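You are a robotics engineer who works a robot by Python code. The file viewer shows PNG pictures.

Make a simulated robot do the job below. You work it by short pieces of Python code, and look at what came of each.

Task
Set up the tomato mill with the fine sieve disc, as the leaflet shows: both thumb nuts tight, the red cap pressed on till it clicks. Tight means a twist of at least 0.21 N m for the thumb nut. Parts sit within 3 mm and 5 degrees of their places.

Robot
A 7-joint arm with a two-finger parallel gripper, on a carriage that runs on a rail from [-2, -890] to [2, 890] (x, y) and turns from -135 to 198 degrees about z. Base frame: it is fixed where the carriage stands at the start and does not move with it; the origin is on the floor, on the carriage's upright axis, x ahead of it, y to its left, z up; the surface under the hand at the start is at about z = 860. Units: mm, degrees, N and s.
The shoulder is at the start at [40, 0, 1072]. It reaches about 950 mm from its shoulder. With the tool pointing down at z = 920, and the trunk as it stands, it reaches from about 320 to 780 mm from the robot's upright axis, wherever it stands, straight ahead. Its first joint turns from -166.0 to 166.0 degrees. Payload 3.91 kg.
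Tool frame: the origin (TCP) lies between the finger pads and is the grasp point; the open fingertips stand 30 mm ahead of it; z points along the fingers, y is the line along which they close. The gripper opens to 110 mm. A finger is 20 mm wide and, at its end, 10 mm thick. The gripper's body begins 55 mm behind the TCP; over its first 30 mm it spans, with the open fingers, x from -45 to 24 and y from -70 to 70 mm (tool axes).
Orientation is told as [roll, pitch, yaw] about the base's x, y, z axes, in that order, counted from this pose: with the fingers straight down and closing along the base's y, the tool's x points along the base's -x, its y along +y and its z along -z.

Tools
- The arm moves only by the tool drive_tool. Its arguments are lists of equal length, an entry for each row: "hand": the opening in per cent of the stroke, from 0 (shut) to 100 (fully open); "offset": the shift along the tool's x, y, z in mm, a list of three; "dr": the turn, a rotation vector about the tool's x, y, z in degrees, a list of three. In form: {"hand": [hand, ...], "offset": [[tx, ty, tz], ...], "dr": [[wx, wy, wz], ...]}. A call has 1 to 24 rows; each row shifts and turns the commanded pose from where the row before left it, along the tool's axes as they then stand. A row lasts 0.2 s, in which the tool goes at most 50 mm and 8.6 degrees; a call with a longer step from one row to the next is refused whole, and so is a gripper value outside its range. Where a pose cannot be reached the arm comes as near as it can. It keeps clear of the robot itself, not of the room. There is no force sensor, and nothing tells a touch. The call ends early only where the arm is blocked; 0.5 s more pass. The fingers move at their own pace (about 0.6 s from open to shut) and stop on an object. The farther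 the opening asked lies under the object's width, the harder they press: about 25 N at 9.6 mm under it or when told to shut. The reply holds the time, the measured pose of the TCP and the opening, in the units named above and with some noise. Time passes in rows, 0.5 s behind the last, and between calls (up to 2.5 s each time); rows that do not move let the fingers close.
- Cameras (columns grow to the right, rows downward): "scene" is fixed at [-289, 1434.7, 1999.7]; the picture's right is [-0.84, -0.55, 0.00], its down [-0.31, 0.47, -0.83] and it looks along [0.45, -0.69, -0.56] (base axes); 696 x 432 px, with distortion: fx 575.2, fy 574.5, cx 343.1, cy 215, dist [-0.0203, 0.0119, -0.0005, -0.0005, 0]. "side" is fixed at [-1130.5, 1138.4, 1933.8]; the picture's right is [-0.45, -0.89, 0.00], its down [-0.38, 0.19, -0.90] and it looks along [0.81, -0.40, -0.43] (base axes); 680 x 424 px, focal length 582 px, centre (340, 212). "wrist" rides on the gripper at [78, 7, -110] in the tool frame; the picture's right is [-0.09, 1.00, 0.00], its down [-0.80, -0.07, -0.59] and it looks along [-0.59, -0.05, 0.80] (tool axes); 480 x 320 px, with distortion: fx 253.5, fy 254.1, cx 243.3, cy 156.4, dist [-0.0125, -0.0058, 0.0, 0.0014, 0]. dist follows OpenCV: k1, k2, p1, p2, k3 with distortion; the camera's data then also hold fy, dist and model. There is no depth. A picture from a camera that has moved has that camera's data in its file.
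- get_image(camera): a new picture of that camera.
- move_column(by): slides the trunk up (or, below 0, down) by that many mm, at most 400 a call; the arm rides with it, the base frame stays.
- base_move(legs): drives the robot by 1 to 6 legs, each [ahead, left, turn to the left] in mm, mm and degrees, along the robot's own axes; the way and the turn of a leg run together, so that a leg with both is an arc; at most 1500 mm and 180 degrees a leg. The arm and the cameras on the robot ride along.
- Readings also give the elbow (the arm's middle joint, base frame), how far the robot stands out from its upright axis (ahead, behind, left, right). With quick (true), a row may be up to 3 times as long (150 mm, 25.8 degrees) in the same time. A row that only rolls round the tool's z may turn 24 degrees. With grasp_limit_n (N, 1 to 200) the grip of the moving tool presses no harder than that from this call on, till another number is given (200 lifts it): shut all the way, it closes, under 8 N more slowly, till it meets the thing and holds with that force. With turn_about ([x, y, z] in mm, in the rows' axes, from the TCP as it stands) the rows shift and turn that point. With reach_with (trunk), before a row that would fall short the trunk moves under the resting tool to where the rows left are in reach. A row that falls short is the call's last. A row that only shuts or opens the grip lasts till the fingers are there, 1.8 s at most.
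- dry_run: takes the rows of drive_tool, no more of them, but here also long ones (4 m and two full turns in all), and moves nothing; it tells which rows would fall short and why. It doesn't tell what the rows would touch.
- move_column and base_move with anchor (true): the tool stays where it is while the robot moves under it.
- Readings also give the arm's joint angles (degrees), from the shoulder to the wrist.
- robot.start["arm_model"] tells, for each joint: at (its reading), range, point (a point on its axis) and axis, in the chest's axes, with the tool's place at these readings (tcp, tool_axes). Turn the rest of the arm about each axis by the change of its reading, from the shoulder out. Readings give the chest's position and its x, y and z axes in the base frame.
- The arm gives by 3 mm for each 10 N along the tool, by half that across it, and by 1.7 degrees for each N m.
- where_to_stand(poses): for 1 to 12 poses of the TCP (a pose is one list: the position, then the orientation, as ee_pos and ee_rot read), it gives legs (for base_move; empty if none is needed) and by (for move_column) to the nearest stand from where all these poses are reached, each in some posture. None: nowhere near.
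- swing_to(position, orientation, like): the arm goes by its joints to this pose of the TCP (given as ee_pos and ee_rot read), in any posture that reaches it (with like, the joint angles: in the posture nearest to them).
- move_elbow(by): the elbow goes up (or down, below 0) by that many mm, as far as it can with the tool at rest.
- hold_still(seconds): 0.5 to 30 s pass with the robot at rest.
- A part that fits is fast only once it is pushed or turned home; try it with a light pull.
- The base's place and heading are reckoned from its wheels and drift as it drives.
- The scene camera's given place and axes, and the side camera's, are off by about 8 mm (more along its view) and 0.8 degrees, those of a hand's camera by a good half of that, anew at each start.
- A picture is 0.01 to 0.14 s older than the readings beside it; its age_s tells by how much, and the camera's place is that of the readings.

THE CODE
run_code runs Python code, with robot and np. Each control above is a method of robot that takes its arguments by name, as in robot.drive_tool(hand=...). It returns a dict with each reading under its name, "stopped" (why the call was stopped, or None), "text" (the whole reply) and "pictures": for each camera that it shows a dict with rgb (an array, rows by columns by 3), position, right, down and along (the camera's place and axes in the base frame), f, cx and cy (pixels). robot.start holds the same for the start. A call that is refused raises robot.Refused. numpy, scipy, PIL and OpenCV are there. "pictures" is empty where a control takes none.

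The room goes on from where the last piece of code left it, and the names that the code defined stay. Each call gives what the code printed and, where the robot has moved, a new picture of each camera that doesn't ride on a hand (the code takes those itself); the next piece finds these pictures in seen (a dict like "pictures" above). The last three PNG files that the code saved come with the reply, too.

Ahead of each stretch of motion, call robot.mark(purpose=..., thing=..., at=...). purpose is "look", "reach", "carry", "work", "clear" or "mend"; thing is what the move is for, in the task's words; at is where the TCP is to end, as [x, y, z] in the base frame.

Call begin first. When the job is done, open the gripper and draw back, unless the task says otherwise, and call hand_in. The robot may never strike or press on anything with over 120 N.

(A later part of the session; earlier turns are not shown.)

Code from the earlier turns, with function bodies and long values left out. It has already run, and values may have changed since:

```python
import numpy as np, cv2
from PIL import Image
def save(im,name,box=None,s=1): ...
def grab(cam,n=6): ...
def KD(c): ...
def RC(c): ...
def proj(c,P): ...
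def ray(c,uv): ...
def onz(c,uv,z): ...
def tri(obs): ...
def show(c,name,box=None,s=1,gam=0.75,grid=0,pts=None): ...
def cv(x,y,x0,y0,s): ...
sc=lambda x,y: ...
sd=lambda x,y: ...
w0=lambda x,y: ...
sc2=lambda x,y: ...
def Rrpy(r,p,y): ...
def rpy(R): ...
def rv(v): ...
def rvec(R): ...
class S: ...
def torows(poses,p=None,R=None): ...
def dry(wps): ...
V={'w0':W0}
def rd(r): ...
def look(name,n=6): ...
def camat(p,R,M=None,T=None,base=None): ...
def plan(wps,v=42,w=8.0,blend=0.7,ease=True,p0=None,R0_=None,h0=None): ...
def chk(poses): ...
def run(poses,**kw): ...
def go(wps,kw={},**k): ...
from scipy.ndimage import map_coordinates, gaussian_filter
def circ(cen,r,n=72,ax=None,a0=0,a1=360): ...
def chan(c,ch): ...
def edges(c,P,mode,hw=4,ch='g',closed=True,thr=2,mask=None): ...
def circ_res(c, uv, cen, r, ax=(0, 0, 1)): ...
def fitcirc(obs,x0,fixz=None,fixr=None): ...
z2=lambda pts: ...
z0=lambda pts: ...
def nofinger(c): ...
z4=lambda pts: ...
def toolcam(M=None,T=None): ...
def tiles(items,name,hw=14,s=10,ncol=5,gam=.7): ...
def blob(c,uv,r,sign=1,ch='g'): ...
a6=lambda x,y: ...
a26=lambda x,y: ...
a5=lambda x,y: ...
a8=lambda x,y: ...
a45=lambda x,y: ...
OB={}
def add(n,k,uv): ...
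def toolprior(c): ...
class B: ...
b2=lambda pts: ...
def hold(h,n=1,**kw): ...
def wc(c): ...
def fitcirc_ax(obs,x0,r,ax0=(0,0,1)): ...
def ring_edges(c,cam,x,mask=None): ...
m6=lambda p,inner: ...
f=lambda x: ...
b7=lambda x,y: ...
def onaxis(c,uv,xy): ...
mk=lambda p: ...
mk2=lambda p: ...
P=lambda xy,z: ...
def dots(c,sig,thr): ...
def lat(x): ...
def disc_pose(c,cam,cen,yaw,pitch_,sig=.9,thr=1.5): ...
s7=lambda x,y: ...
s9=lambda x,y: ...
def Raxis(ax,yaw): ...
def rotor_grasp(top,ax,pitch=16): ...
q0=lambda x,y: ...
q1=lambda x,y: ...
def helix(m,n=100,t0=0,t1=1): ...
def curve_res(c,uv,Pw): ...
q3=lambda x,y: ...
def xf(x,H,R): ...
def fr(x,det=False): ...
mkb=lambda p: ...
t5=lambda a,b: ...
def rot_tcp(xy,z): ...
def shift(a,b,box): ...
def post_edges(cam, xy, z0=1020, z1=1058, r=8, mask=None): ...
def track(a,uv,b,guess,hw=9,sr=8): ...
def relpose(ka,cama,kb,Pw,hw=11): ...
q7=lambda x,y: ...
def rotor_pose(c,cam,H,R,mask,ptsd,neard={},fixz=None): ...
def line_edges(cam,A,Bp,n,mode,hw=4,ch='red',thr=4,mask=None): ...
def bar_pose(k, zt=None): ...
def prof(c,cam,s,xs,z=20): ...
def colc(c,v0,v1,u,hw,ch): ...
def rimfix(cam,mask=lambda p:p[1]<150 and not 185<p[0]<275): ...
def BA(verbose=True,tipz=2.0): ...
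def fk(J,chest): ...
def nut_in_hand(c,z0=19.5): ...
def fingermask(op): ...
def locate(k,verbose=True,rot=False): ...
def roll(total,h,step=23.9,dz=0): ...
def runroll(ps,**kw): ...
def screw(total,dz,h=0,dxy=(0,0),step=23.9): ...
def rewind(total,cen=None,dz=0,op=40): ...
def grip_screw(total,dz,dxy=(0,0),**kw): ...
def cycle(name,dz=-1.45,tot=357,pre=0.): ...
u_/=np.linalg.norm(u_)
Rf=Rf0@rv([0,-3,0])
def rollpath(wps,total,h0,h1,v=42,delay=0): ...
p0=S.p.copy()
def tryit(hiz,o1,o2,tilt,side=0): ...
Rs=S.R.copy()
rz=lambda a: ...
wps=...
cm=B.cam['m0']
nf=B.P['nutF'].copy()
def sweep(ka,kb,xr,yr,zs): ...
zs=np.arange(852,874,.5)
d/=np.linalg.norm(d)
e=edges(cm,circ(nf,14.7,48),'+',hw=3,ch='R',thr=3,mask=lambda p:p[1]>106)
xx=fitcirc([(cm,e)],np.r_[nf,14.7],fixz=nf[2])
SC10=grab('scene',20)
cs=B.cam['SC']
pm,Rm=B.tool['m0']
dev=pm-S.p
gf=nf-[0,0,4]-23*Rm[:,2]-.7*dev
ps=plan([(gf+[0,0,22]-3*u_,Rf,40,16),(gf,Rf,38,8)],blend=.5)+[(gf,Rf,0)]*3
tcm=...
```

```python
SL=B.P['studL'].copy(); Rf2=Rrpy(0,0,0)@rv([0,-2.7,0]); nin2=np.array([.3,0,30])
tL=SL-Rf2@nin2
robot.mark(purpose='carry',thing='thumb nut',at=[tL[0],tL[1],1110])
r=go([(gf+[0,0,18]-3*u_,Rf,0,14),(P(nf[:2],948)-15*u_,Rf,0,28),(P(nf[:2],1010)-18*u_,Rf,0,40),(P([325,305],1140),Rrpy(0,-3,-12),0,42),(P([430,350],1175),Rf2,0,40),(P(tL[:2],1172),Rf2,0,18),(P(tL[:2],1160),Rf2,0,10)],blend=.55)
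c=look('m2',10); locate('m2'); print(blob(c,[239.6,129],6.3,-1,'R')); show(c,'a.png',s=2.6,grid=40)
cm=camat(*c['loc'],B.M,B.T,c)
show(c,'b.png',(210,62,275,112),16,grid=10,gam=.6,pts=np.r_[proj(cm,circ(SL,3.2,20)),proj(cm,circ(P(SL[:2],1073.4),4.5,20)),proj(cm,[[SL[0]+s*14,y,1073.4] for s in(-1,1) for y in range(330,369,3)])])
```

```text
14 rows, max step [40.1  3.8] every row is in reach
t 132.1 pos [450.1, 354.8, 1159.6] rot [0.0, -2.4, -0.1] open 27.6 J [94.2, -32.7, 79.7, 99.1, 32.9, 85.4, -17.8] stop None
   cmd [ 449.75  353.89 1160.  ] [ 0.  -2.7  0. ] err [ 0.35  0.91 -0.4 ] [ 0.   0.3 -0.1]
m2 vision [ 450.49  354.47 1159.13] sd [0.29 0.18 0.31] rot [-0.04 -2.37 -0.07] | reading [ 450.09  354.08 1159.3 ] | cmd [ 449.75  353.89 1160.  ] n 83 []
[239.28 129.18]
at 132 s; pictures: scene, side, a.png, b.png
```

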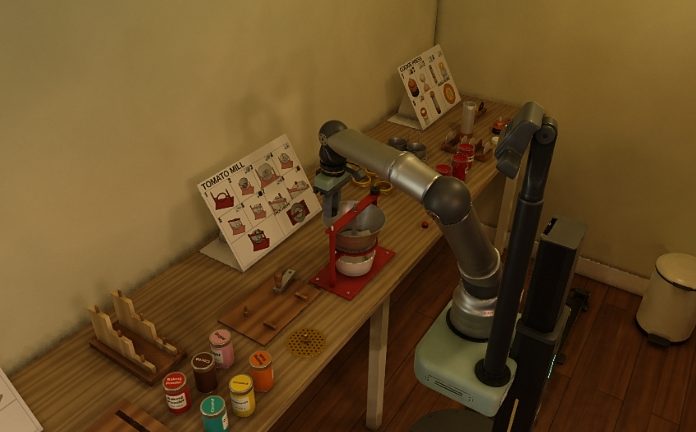

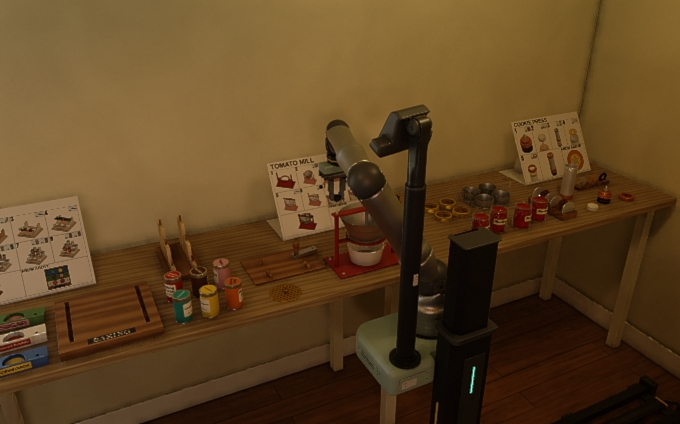

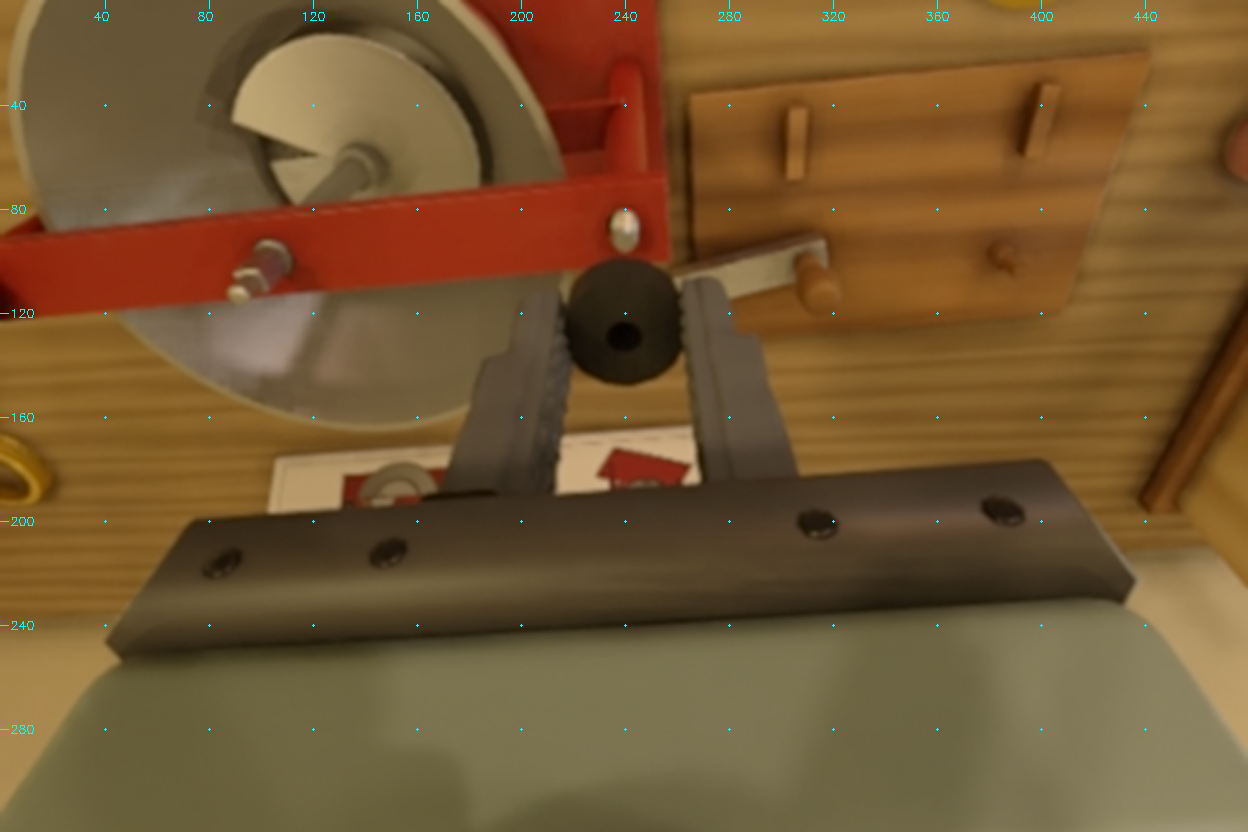

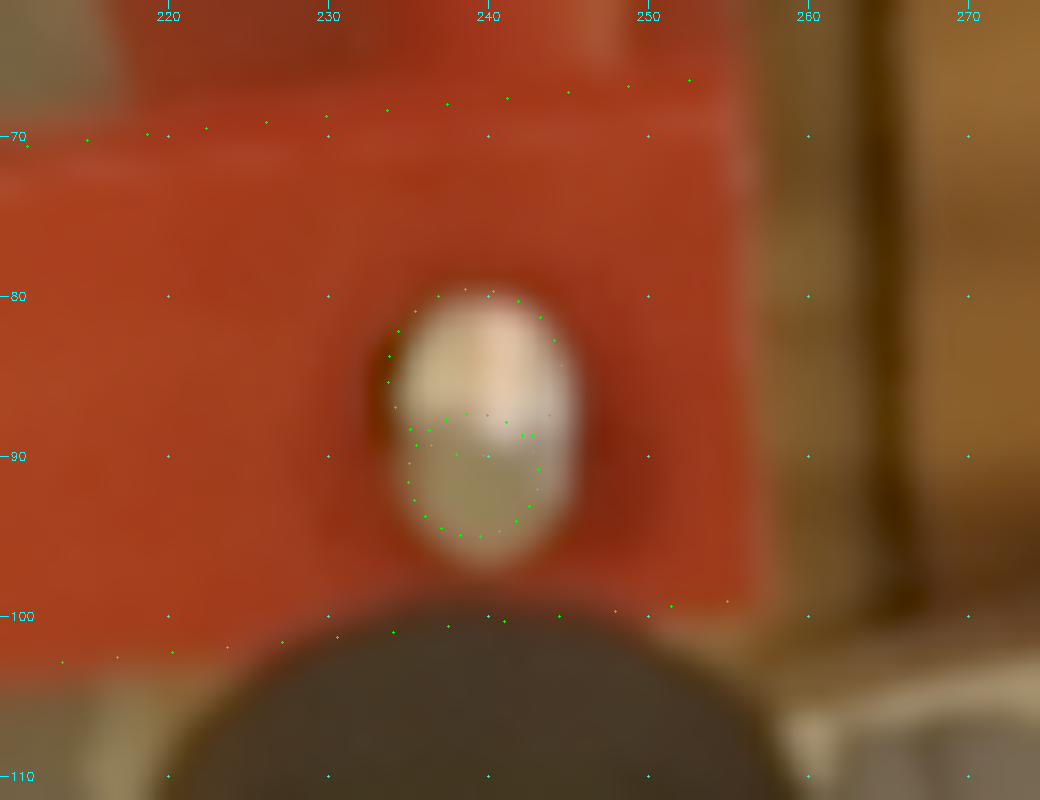

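```python
add('leafBR','m2',a26(276,457)); add('pA','m2',a26(343,476)); add('studL','m2',cv(484,494,210,62,16))
tiles([(n,V['m2'],OB[n]['m2']) for n in('leafBR','pA','studL')],'b.png',hw=11,s=9,ncol=3)
BA(False); cm=B.cam['m2']; pm,Rm=B.tool['m2']; print(pm,rpy(Rm),B.P['studL'],B.P['studR'])
r3=B.C['rim3']; e=edges(cm,circ(r3[:3],r3[3],240),'+',hw=4,ch='g',thr=2.5,mask=lambda p:(p[1]<62 or 128<p[1]<170 or(p[0]<20 and p[1]<78)) and p[0]<(215 if p[1]<70 else 175)); print('rim',len(e),fitcirc([(cm,e)],r3,fixr=r3[3]),r3)
print('stud top',onz(cm,cv(484,494,210,62,16),1085.7),'base',onz(cm,[239.7,80.0],1073.4)+[4,0,0],'bar edges',onz(cm,[[225,70.6],[225,103.6]],1073.4))
print('nut axis now',pm+Rm@nin2)
show(V['m2'],'a.png',(75,80,125,125),20,grid=10,gam=.6,pts=proj(cm,[[451+a,239.2+b_,1091] for a in(-4,4) for b_ in(-4,4)]+list(circ([451,239.2,1099.7],2.8,16))+list(circ([451,239.2,1074.5],6,24))))
```

```text
mount [-0.2   0.09 -0.39  1.37  2.15 -7.44  9.17 -2.57] sd [0.07 0.06 0.06 0.43 0.28 1.   0.23 1.16] cost 96.05534665056615
[ 449.74  354.17 1159.11] [-0.07 -2.36 -0.01] [ 451.    353.97 1085.65] [ 451.09  124.46 1084.28]
rim 93 (array([ 451.15,  239.54, 1048.83,   91.82]), np.float64(0.3429358748318921)) [ 451.83  239.84 1048.75   91.82]
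stud top [ 451.1   353.99 1085.7 ] base [ 449.98  354.41 1073.4 ] bar edges [[ 437.13  343.56 1073.4 ]
 [ 465.73  339.57 1073.4 ]]
nut axis now [ 450.67  354.13 1129.12]
at 132 s; pictures: b.png, a.png
```

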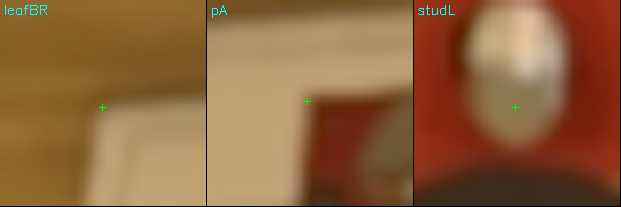

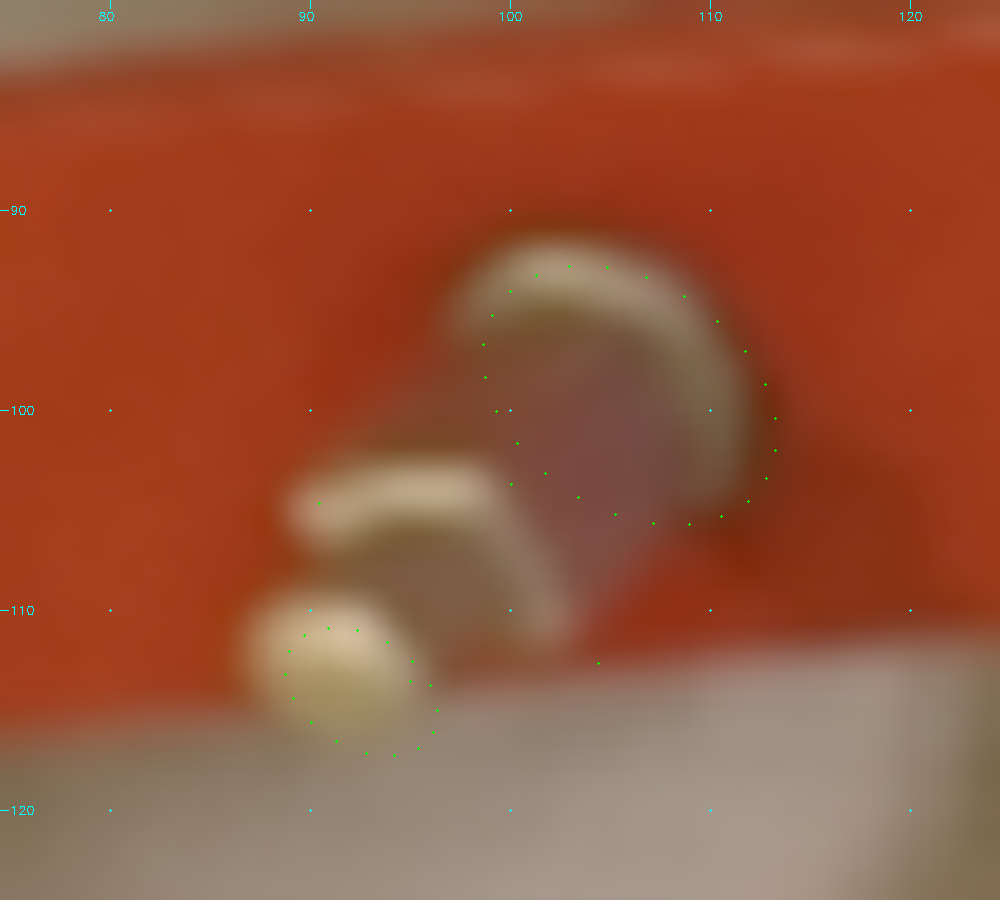

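```python
p0=S.p.copy()
r=run([(P(p0[:2],z),Rf2,0) for z in(1153,1141,1131,1125.5,1122,1119,1116.5,1114.3)])
c=look('m3',8); c['loaded']=True; locate('m3'); locate('m2'); print(blob(c,[239.6,129],6.3,-1,'R'))
show(c,'a.png',(190,60,290,165),10,grid=10,gam=.5)
SC9=grab('scene',12); show(SC9,'b.png',(312,200,352,245),18,grid=10,gam=.55)
```

```text
t 133.8 pos [450.6, 353.6, 1115.3] rot [0.0, -2.4, -0.1] open 27.2 J [94.5, -34.2, 82.0, 104.9, 35.1, 79.8, -19.6] stop None
   cmd [ 449.75  353.89 1114.3 ] [ 0.  -2.7  0. ] err [ 0.85 -0.29  1.  ] [ 0.   0.3 -0.1]
m3 vision [ 449.18  354.18 1115.29] sd [0.32 0.18 0.61] rot [-0.19 -2.32 -0.06] | reading [ 449.76  353.69 1115.22] | cmd [ 449.75  353.89 1114.3 ] n 54 ['scrBL']
m2 vision [ 450.52  354.46 1159.13] sd [0.29 0.18 0.31] rot [-0.05 -2.37 -0.07] | reading [ 450.09  354.08 1159.3 ] | cmd [ 449.75  353.89 1160.  ] n 83 []
[239.28 129.91]
at 134 s; pictures: scene, side, a.png, b.png
```

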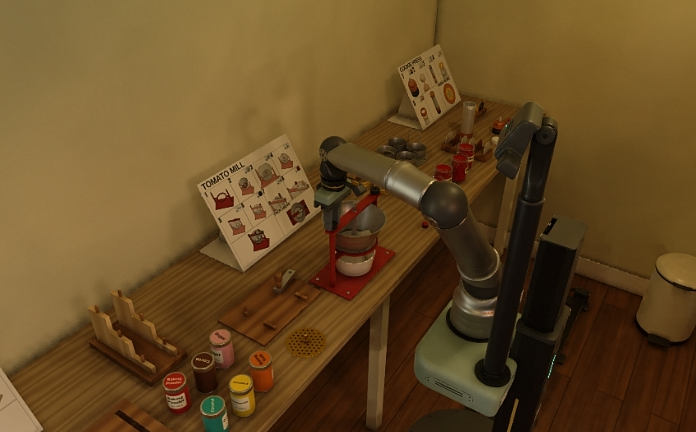

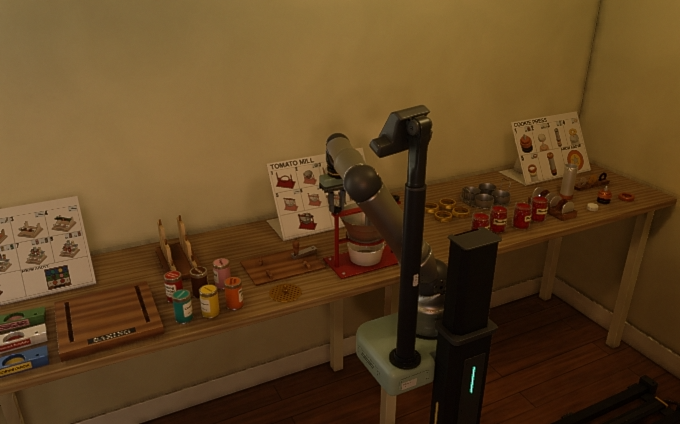

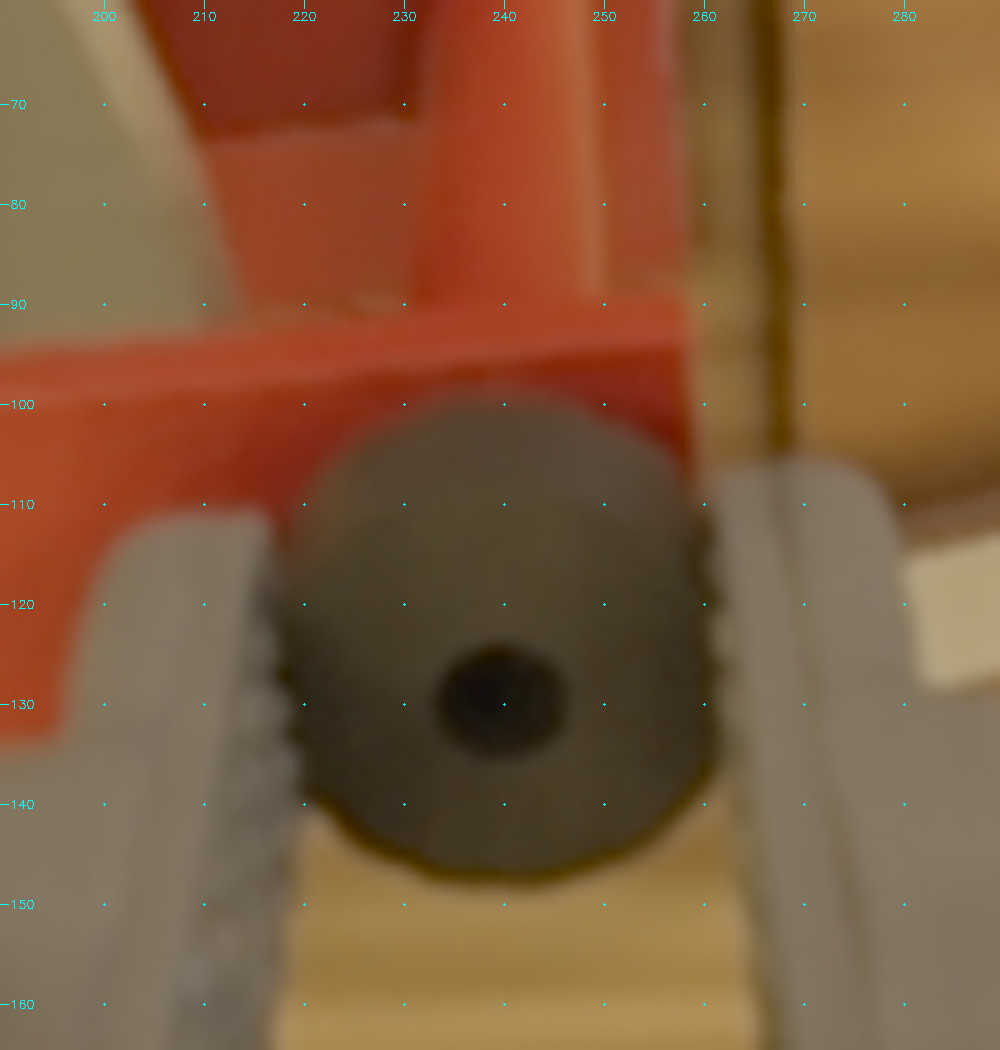

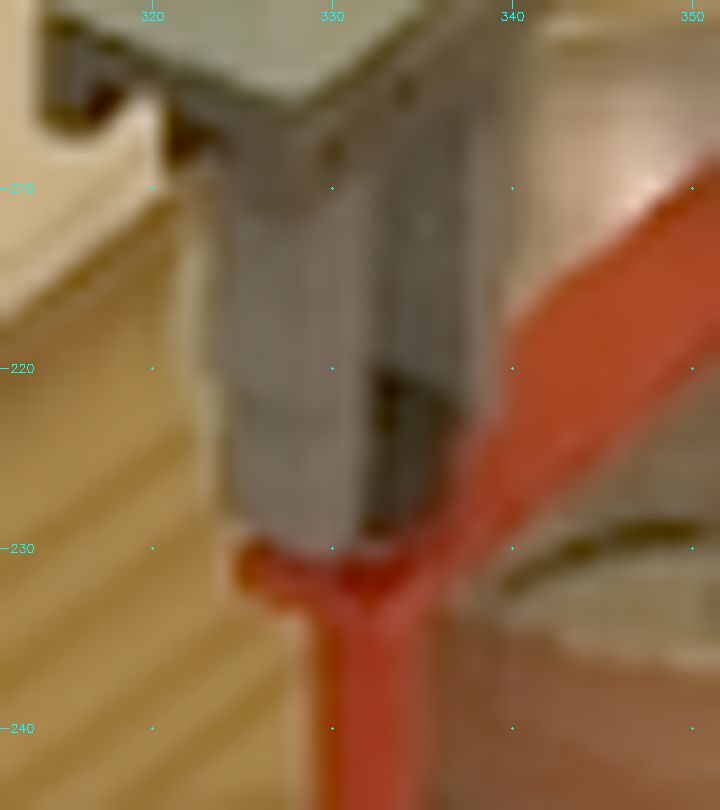

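```python
robot.mark(purpose='work',thing='thumb nut',at=[450.7,354.1,1110])
piv=S.p+S.R@nin2; p0,Rs=S.p.copy(),S.R.copy(); n=23; ps=[]
for i in range(n):
    Q=rv([0,0,-194*(i+1)/n]); ps.append((piv+Q@(p0-piv)+[0,0,-1.0*(i+1)/n],Q@Rs,0))
if chk(ps):
    r=run(ps); print([l for l in r['text'].split('\n') if 'allow' in l],r['elbow'])
    c=look('m4',8); c['loaded']=True; locate('m4'); print(blob(c,[239.6,129],6.3,-1,'R'))
    show(c,'a.png',(190,60,290,165),10,grid=10,gam=.5)
```

```text
23 rows, max step [0.2 8.4] every row is in reach
t 138.8 pos [452.8, 354.1, 1114.9] rot [0.2, -2.7, 166.0] open 26.7 J [107.8, -60.6, 68.4, 101.7, 54.6, 104.8, 154.5] stop None
   cmd [ 451.95  353.62 1113.3 ] [  0.   -2.7 166. ] err [0.85 0.48 1.6 ] [-0.19  0.05  0.01]
["joints allow a turn about the tool's z of: [20.0, -360.0]"] [172.4, 548.1, 1218.5]
m4 vision [ 452.4   353.89 1114.34] sd [0.31 0.15 0.4 ] rot [  0.16  -2.64 166.03] | reading [ 452.71  354.67 1114.64] | cmd [ 451.95  353.62 1113.3 ] n 72 []
[239.8 128.9]
at 139 s; pictures: scene, side, a.png
```

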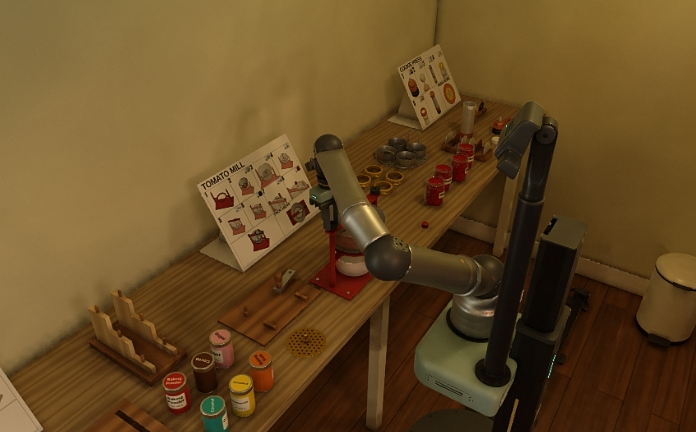

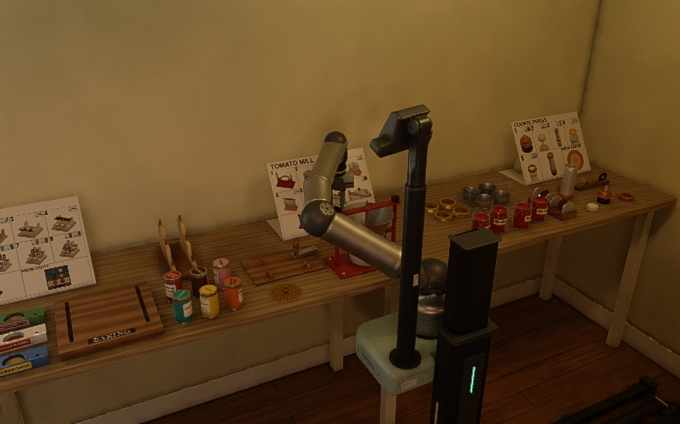

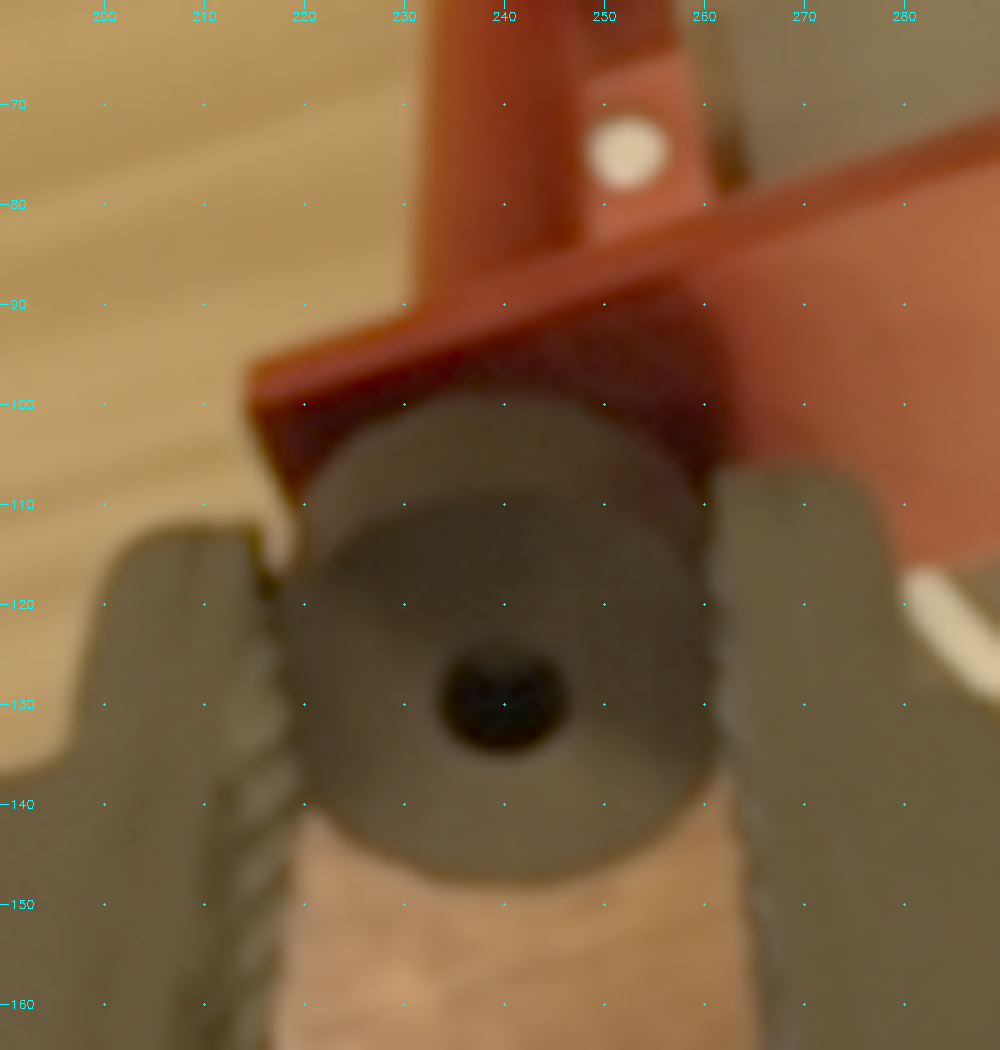

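```python
q=S.p+[0,0,1.2]; Ru=Rrpy(0,0,166); cen=P([450.3,353.8],q[2])
ps=[(q,S.R.copy(),0),(q,S.R.copy(),40),(cen,Ru@rv([0,0,-7]),40)]+[(cen,Ru@rv([0,0,-7-350*(i+1)/15]),40) for i in range(15)]
r=runroll(ps)
c=look('m5',6); locate('m5'); h=blob(c,[239.6,129],6.3,-1,'R'); print(h,onz(tcm,h,19),r['elbow'])
show(c,'a.png',(170,60,310,180),8,grid=10,gam=.5)
```

```text
t 143.0 pos [451.3, 354.1, 1114.7] rot [0.2, 0.0, 162.9] open 44.0 J [116.1, -8.2, 125.7, 103.2, 6.7, 72.2, -155.0] stop None
   cmd [ 450.3  353.8 1114.5] [  0.   0. 163.] err [1.  0.3 0.2] [-0.19  0.06 -0.1 ] ["joints allow a turn about the tool's z of: [360.0, -20.0]"]
m5 vision [ 451.22  354.07 1114.59] sd [0.32 0.16 0.41] rot [  0.16   0.07 162.83] | reading [ 450.87  354.23 1114.39] | cmd [ 450.3  353.8 1114.5] n 65 []
[240.34 129.46] [-0.19  0.43 19.  ] [103.3, 302.2, 1393.6]
at 143 s; pictures: scene, side, a.png
```

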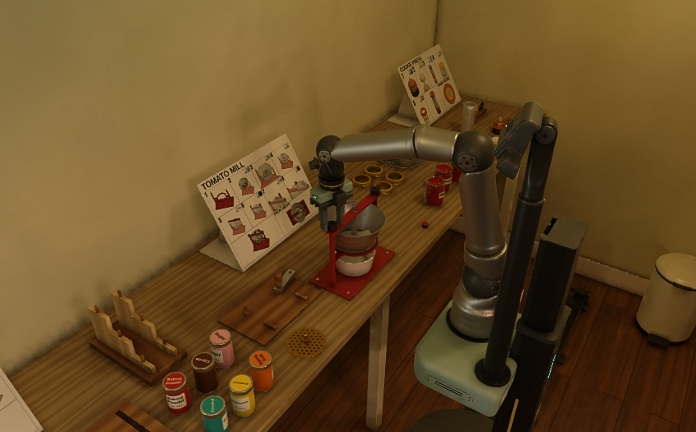

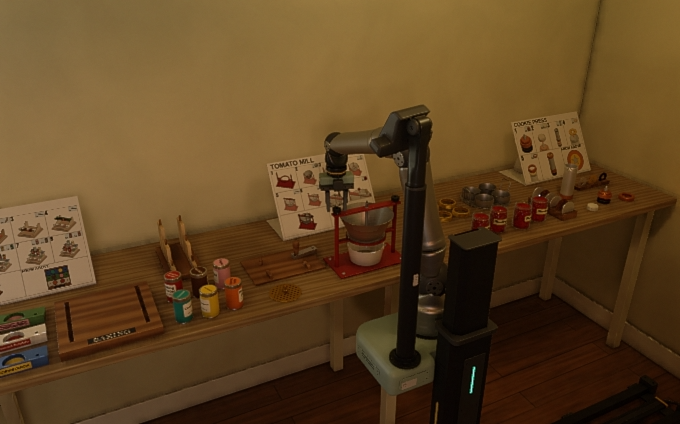

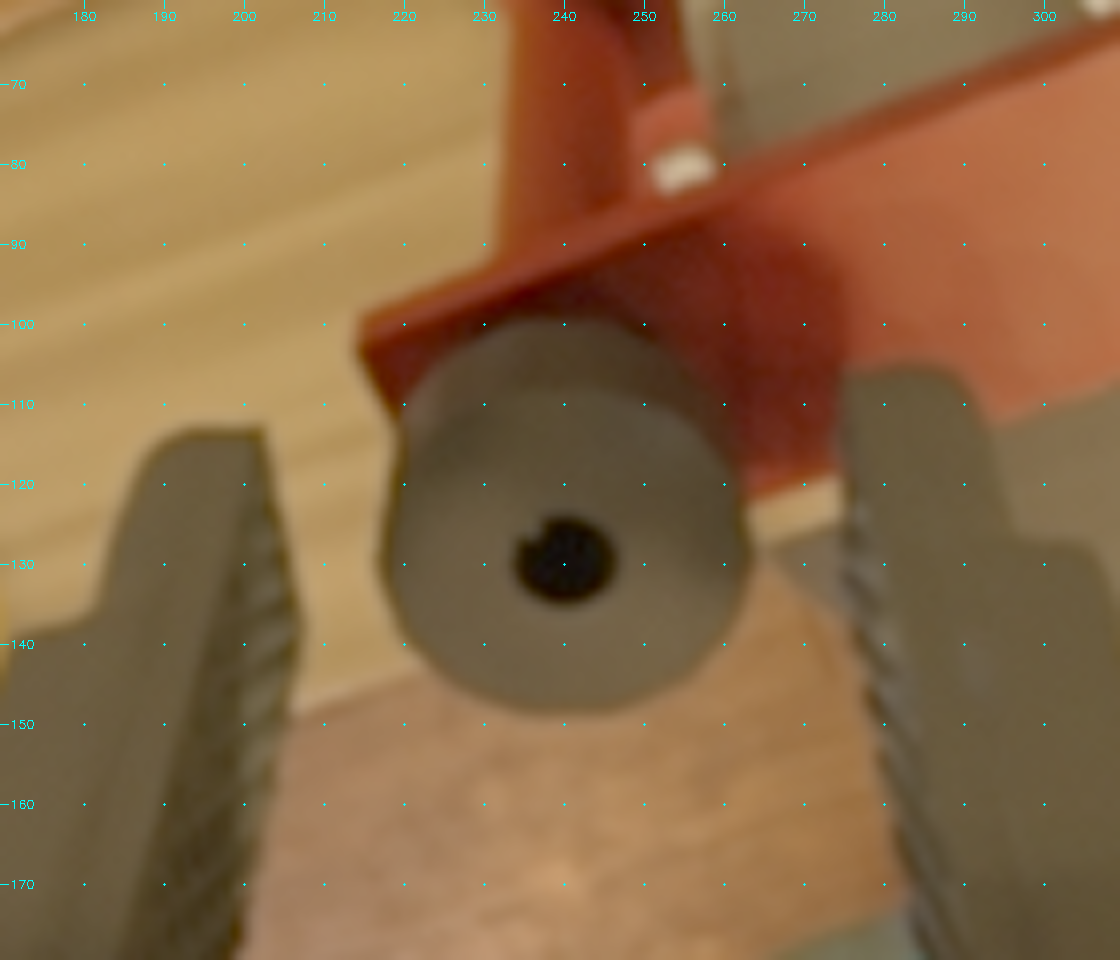

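```python
def nutinfo(c):
    e=edges({**tcm,'rgbf':c['rgbf']},circ([0,0,19],14.5,72),'abs',hw=4,ch='R',thr=1.5,mask=lambda p:p[1]>144); return round(float(np.median(e[np.abs(e[:,0]-240)<7,1])),2) if len(e) else None
r=grip_screw(357,-1.6,dxy=(-.1,-.3))
c=look('m6',6); c['loaded']=True; locate('m6'); print('far edge',nutinfo(c))
for k in('m7','m8'):
    c=cycle(k,dz=-1.3,pre=0); print('far edge',nutinfo(c))
ims=[]
for k in('m4','m6','m7','m8'):
    show(V[k],'t.png',(210,80,272,160),5,gam=.45); ims.append(np.array(Image.open('t.png')))
Image.fromarray(np.hstack(ims)).save('a.png')
```

```text
t 147.0 pos [450.8, 353.7, 1114.9] rot [-0.1, -0.1, 165.6] open 26.9 J [106.3, -61.1, 67.0, 103.6, 55.8, 102.7, 154.6] stop None
   cmd [ 450.2  353.5 1112.9] [  0.   0. 166.] err [0.6 0.2 2. ] [ 0.12  0.07 -0.4 ] ["joints allow a turn about the tool's z of: [20.0, -360.0]"]
m6 vision [ 451.65  353.9  1113.36] sd [0.3  0.15 0.4 ] rot [ -0.17   0.03 165.61] | reading [ 450.58  354.1  1114.31] | cmd [ 450.2  353.5 1112.9] n 72 []
far edge 149.01
t 150.9 pos [451.8, 353.0, 1112.7] rot [0.0, -0.4, 162.9] open 44.1 J [115.6, -8.5, 124.6, 103.4, 7.6, 72.1, -156.1] stop None
   cmd [ 450.2  353.5 1112.9] [  0.   0. 163.] err [ 1.6 -0.5 -0.2] [ 0.12  0.38 -0.1 ] ["joints allow a turn about the tool's z of: [360.0, -20.0]"]
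t 154.8 pos [451.9, 353.5, 1112.2] rot [-0.1, 0.2, 165.5] open 27.3 J [105.8, -60.4, 67.6, 103.7, 55.3, 101.8, 155.2] stop None
   cmd [ 450.2  353.5 1111.6] [  0.   0. 166.] err [1.7 0.  0.6] [ 0.05 -0.22 -0.5 ] ["joints allow a turn about the tool's z of: [20.0, -360.0]"]
m7 vision [ 451.77  353.86 1112.26] sd [0.3  0.15 0.4 ] rot [ -0.14   0.22 165.55] | reading [ 451.88  353.95 1111.88] | cmd [ 450.2  353.5 1111.6] n 72 []
far edge 149.71
t 158.6 pos [451.4, 353.1, 1111.6] rot [0.3, -0.1, 162.8] open 44.1 J [115.3, -8.5, 124.6, 103.7, 7.0, 71.7, -155.5] stop None
   cmd [ 450.2  353.5 1111.6] [  0.   0. 163.] err [ 1.2 -0.4 -0. ] [-0.26  0.18 -0.2 ] ["joints allow a turn about the tool's z of: [360.0, -20.0]"]
t 162.5 pos [451.3, 353.6, 1110.8] rot [-0.2, 0.0, 165.7] open 27.3 J [106.8, -62.5, 66.2, 103.9, 56.9, 103.6, 153.5] stop None
   cmd [ 450.2  353.5 1110.3] [  0.   0. 166.] err [1.1 0.1 0.5] [ 0.19 -0.05 -0.3 ] ["joints allow a turn about the tool's z of: [20.0, -360.0]"]
m8 vision [ 451.65  353.86 1110.05] sd [0.3  0.15 0.4 ] rot [ -0.23   0.11 165.74] | reading [ 451.29  353.91 1110.5 ] | cmd [ 450.2  353.5 1110.3] n 71 []
far edge 149.9
at 163 s; pictures: scene, side, t.png, a.png
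```

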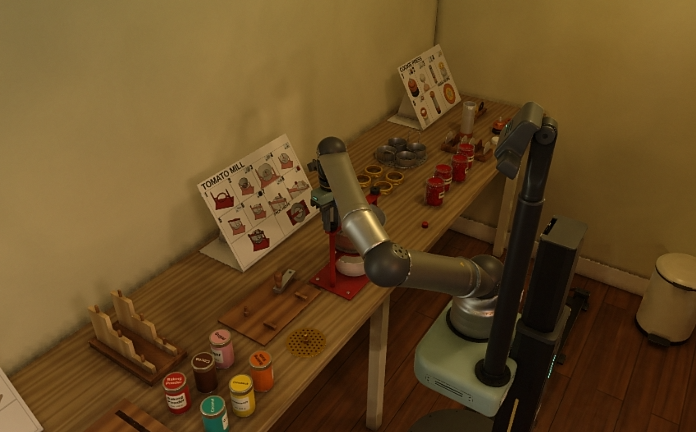

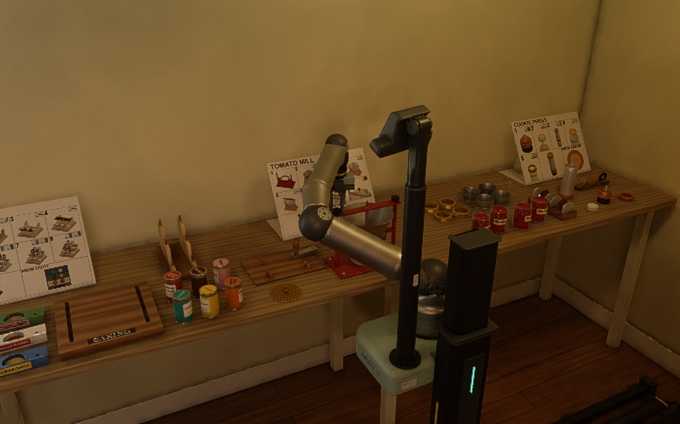

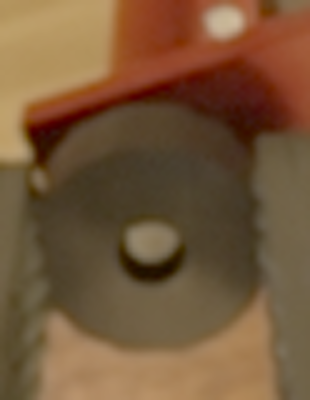

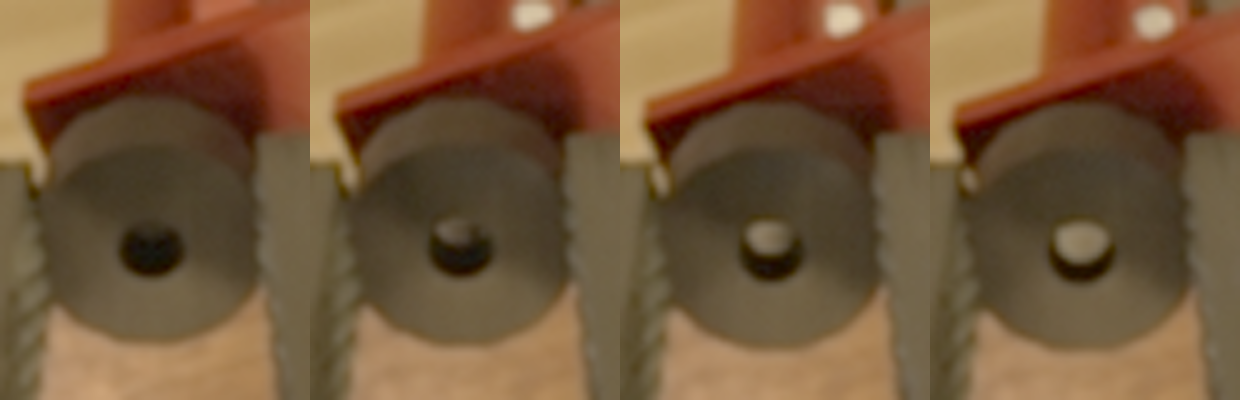

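```python
rewind(357)
r=grip_screw(286,-.7)
c=look('m9',10); c['loaded']=True; locate('m9'); print('far edge',nutinfo(c))
show(c,'a.png',s=2.6,grid=40); show(c,'b.png',(200,85,280,165),10,grid=10,gam=.5)
```

```text
t 166.4 pos [451.1, 353.9, 1110.4] rot [0.2, -0.2, 162.8] open 44.1 J [115.1, -8.8, 124.3, 103.7, 7.5, 71.7, -155.8] stop None
   cmd [ 450.2  353.5 1110.3] [  0.   0. 163.] err [0.9 0.4 0.1] [-0.13  0.25 -0.2 ] ["joints allow a turn about the tool's z of: [360.0, -20.0]"]
t 169.6 pos [451.8, 355.3, 1109.7] rot [-0.1, 0.0, -122.9] open 27.1 J [102.9, -53.9, 72.1, 103.9, 50.6, 95.7, 88.1] stop None
   cmd [ 450.2  353.5 1109.6] [   0.    0. -123.] err [1.6 1.8 0.1] [0.05 0.08 0.1 ] ["joints allow a turn about the tool's z of: [90.0, -300.0]"]
m9 vision [ 451.38  355.06 1109.93] sd [0.19 0.16 0.26] rot [  -0.1     0.11 -122.87] | reading [ 451.55  355.   1109.79] | cmd [ 450.2  353.5 1109.6] n 81 ['scrFL', 'scrBL']
far edge 149.13
at 170 s; pictures: scene, side, a.png, b.png
```

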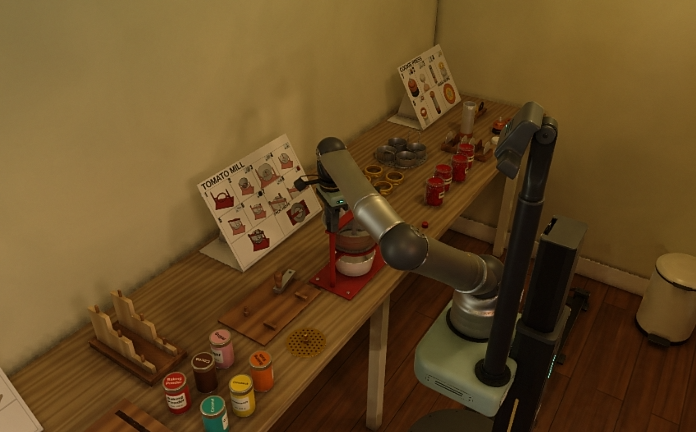

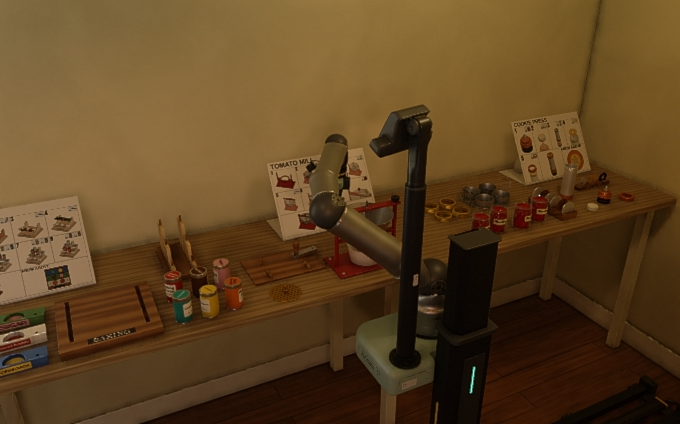

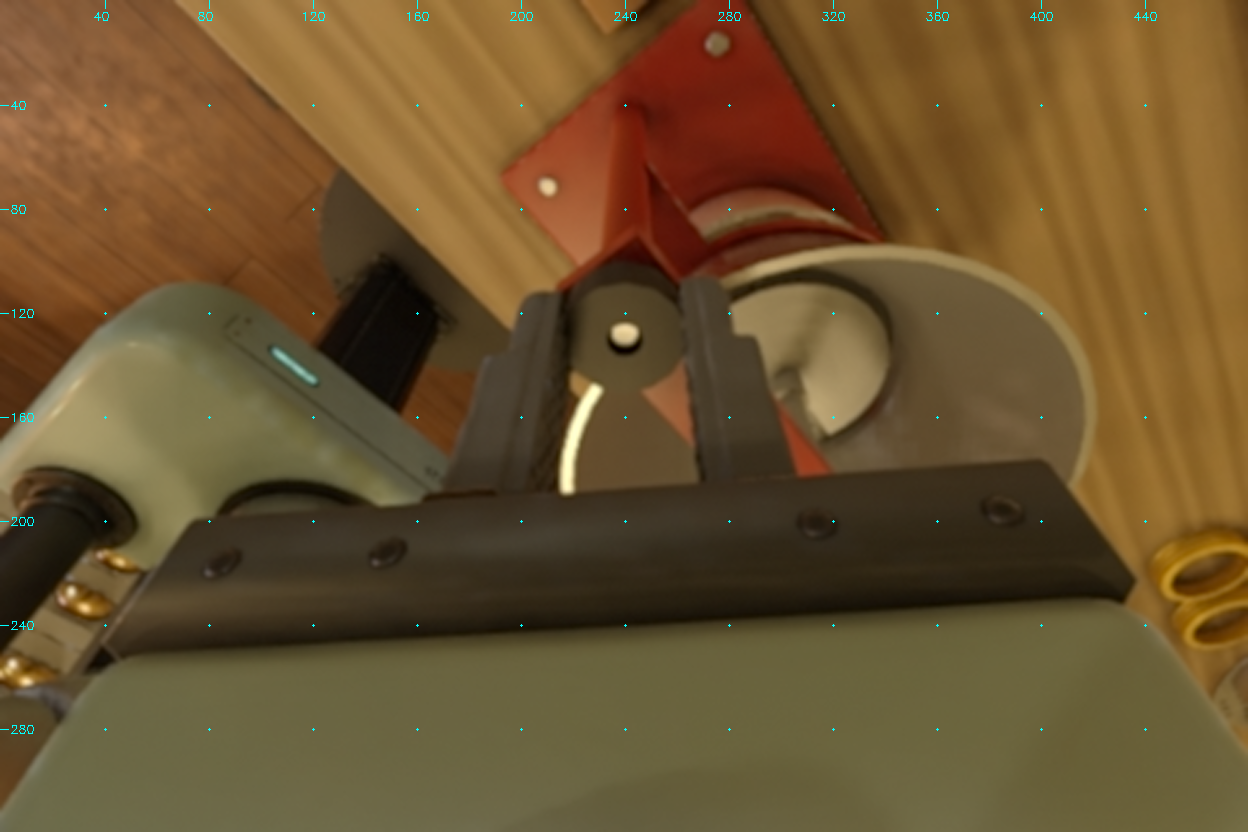

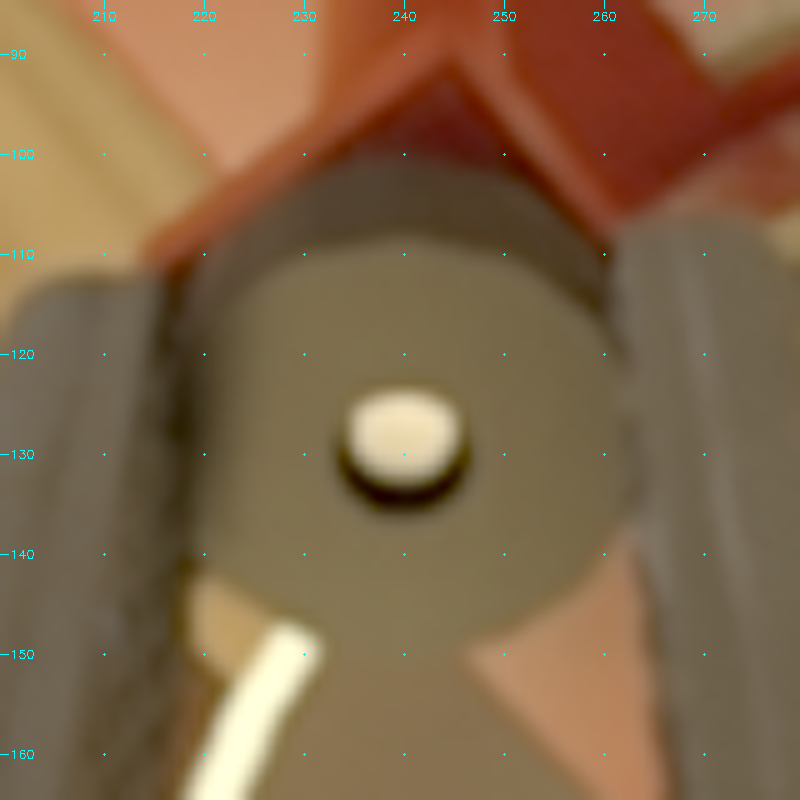

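```python
n=4; ps=[(S.p+[0,0,-.15*(i+1)/n],S.R@rv([0,0,75*(i+1)/n]),0) for i in range(n)]
r=runroll(ps)
c=look('m10',12); c['loaded']=True; locate('m10'); print('far edge',nutinfo(c))
ims=[]
for k in('m8','m9','m10'):
    show(V[k],'t.png',(210,90,272,160),7,gam=.45); ims.append(np.array(Image.open('t.png')))
Image.fromarray(np.hstack(ims)).save('a.png')
```

```text
t 170.8 pos [451.6, 353.0, 1110.2] rot [0.0, 0.1, 162.0] open 29.1 J [106.8, -62.8, 66.2, 104.1, 57.0, 103.6, 157.1] stop None
   cmd [ 450.2   353.5  1109.45] [  0.   0. 162.] err [ 1.4  -0.5   0.75] [-0.03 -0.1   0.  ] ["joints allow a turn about the tool's z of: [20.0, -360.0]"]
m10 vision [ 451.58  353.74 1108.79] sd [0.3  0.15 0.41] rot [ -0.11   0.2  162.04] | reading [ 450.97  353.06 1109.55] | cmd [ 450.2   353.5  1109.45] n 72 []
far edge 150.57
at 171 s; pictures: scene, side, t.png, a.png
```

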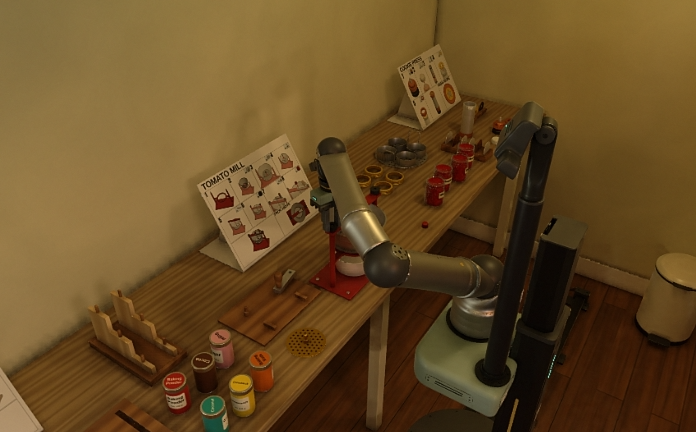

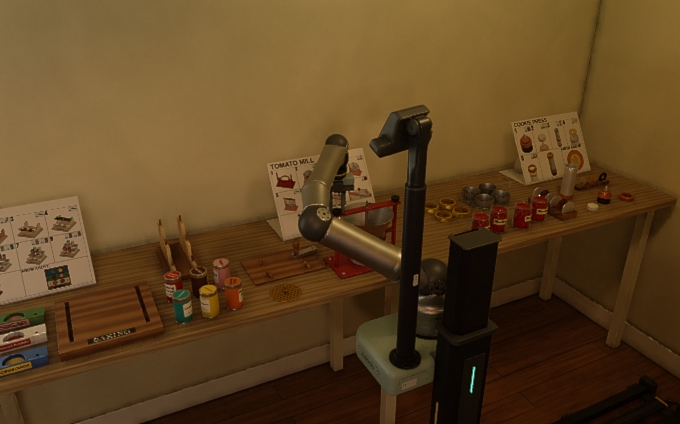

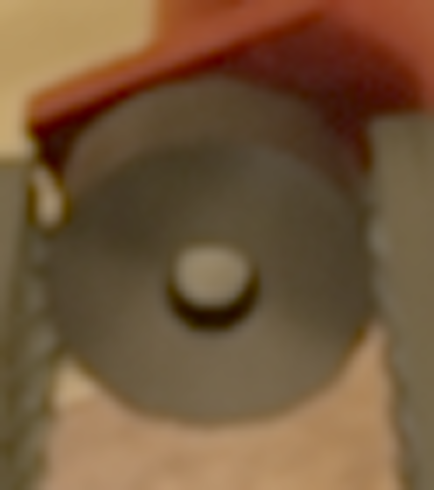

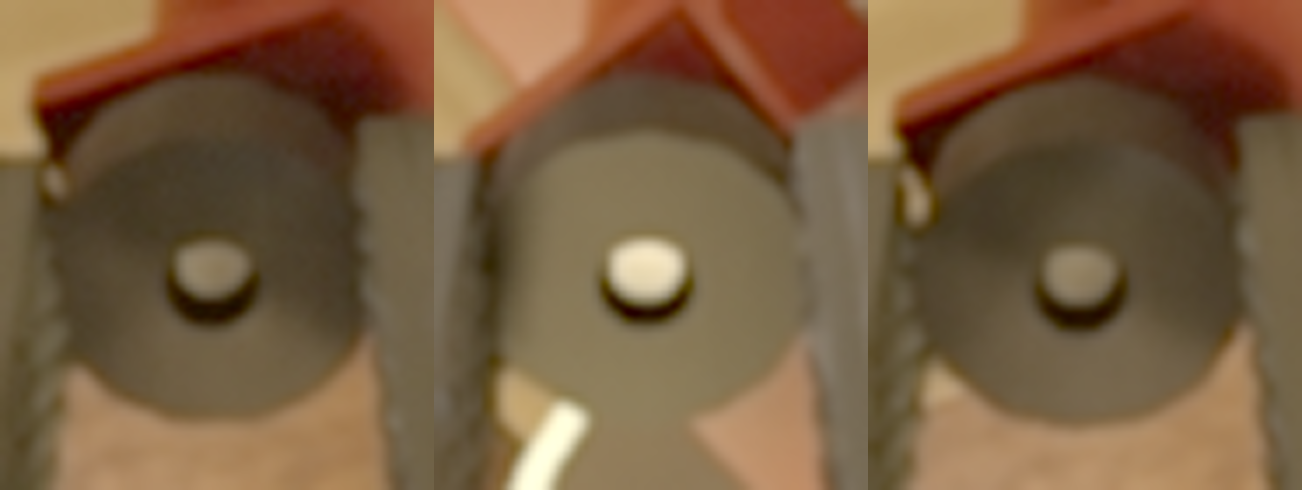

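```python
robot.mark(purpose='clear',thing='thumb nut',at=[450,354,1160])
r=run([(S.p.copy(),S.R.copy(),44)])
c=look('m11',12); locate('m11')
# image-based change of the camera's pose, from patches on the table
pa,Ra=V['m10']['loc']; ca=camat(pa,Ra,B.M,B.T); A=V['m10']
G=A['rgbf'].mean(2).astype(np.float32); fm=fingermask(48)|fingermask(28)
pts=cv2.goodFeaturesToTrack(G,60,.01,12,mask=(1-cv2.dilate(fm,np.ones((15,15),np.uint8))).astype(np.uint8)).reshape(-1,2); pts=pts[(pts[:,0]>14)&(pts[:,0]<466)&(pts[:,1]>14)&(pts[:,1]<300)]
g8=lambda c:np.clip(c['rgbf'].mean(2)/c['rgbf'].mean()*90,0,255).astype(np.uint8)
q,st,_=cv2.calcOpticalFlowPyrLK(g8(A),g8(c),pts.astype(np.float32),None,winSize=(17,17),maxLevel=1); q=q.reshape(-1,2)
Pw=onz(ca,pts,861); far=(Pw[:,0]>300)&(np.hypot(*(onz(ca,pts,1049)[:,:2]-[451,240]).T)>105)&(abs(onz(ca,pts,1073)[:,0]-451)>20)
print(len(pts),far.sum())
show(c,'a.png',s=2.6,pts=pts)
print('yaw readings: gripping',rpy(toolprior(V['m10'])[1]),'open',rpy(toolprior(c)[1]),'free-running lag at this pose',[round(rpy(toolprior(V[k])[1])[2]-166,2) for k in('m6','m7','m8')])
```

```text
t 171.6 pos [451.7, 353.0, 1110.2] rot [0.0, 0.1, 162.0] open 48.7 J [106.8, -62.8, 66.2, 104.1, 57.0, 103.6, 157.2] stop None
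   cmd [ 450.2   353.5  1109.45] [  0.   0. 162.] err [ 1.5  -0.5   0.75] [-0.03 -0.1   0.  ]
m11 vision [ 451.46  353.81 1108.74] sd [0.33 0.16 0.42] rot [ -0.11   0.2  162.03] | reading [ 450.74  353.21 1109.52] | cmd [ 450.2   353.5  1109.45] n 60 []
43 14
yaw readings: gripping [ -0.09   0.21 162.03] open [ -0.09   0.2  162.03] free-running lag at this pose [np.float64(-0.39), np.float64(-0.45), np.float64(-0.26)]
at 172 s; pictures: scene, side, a.png
```

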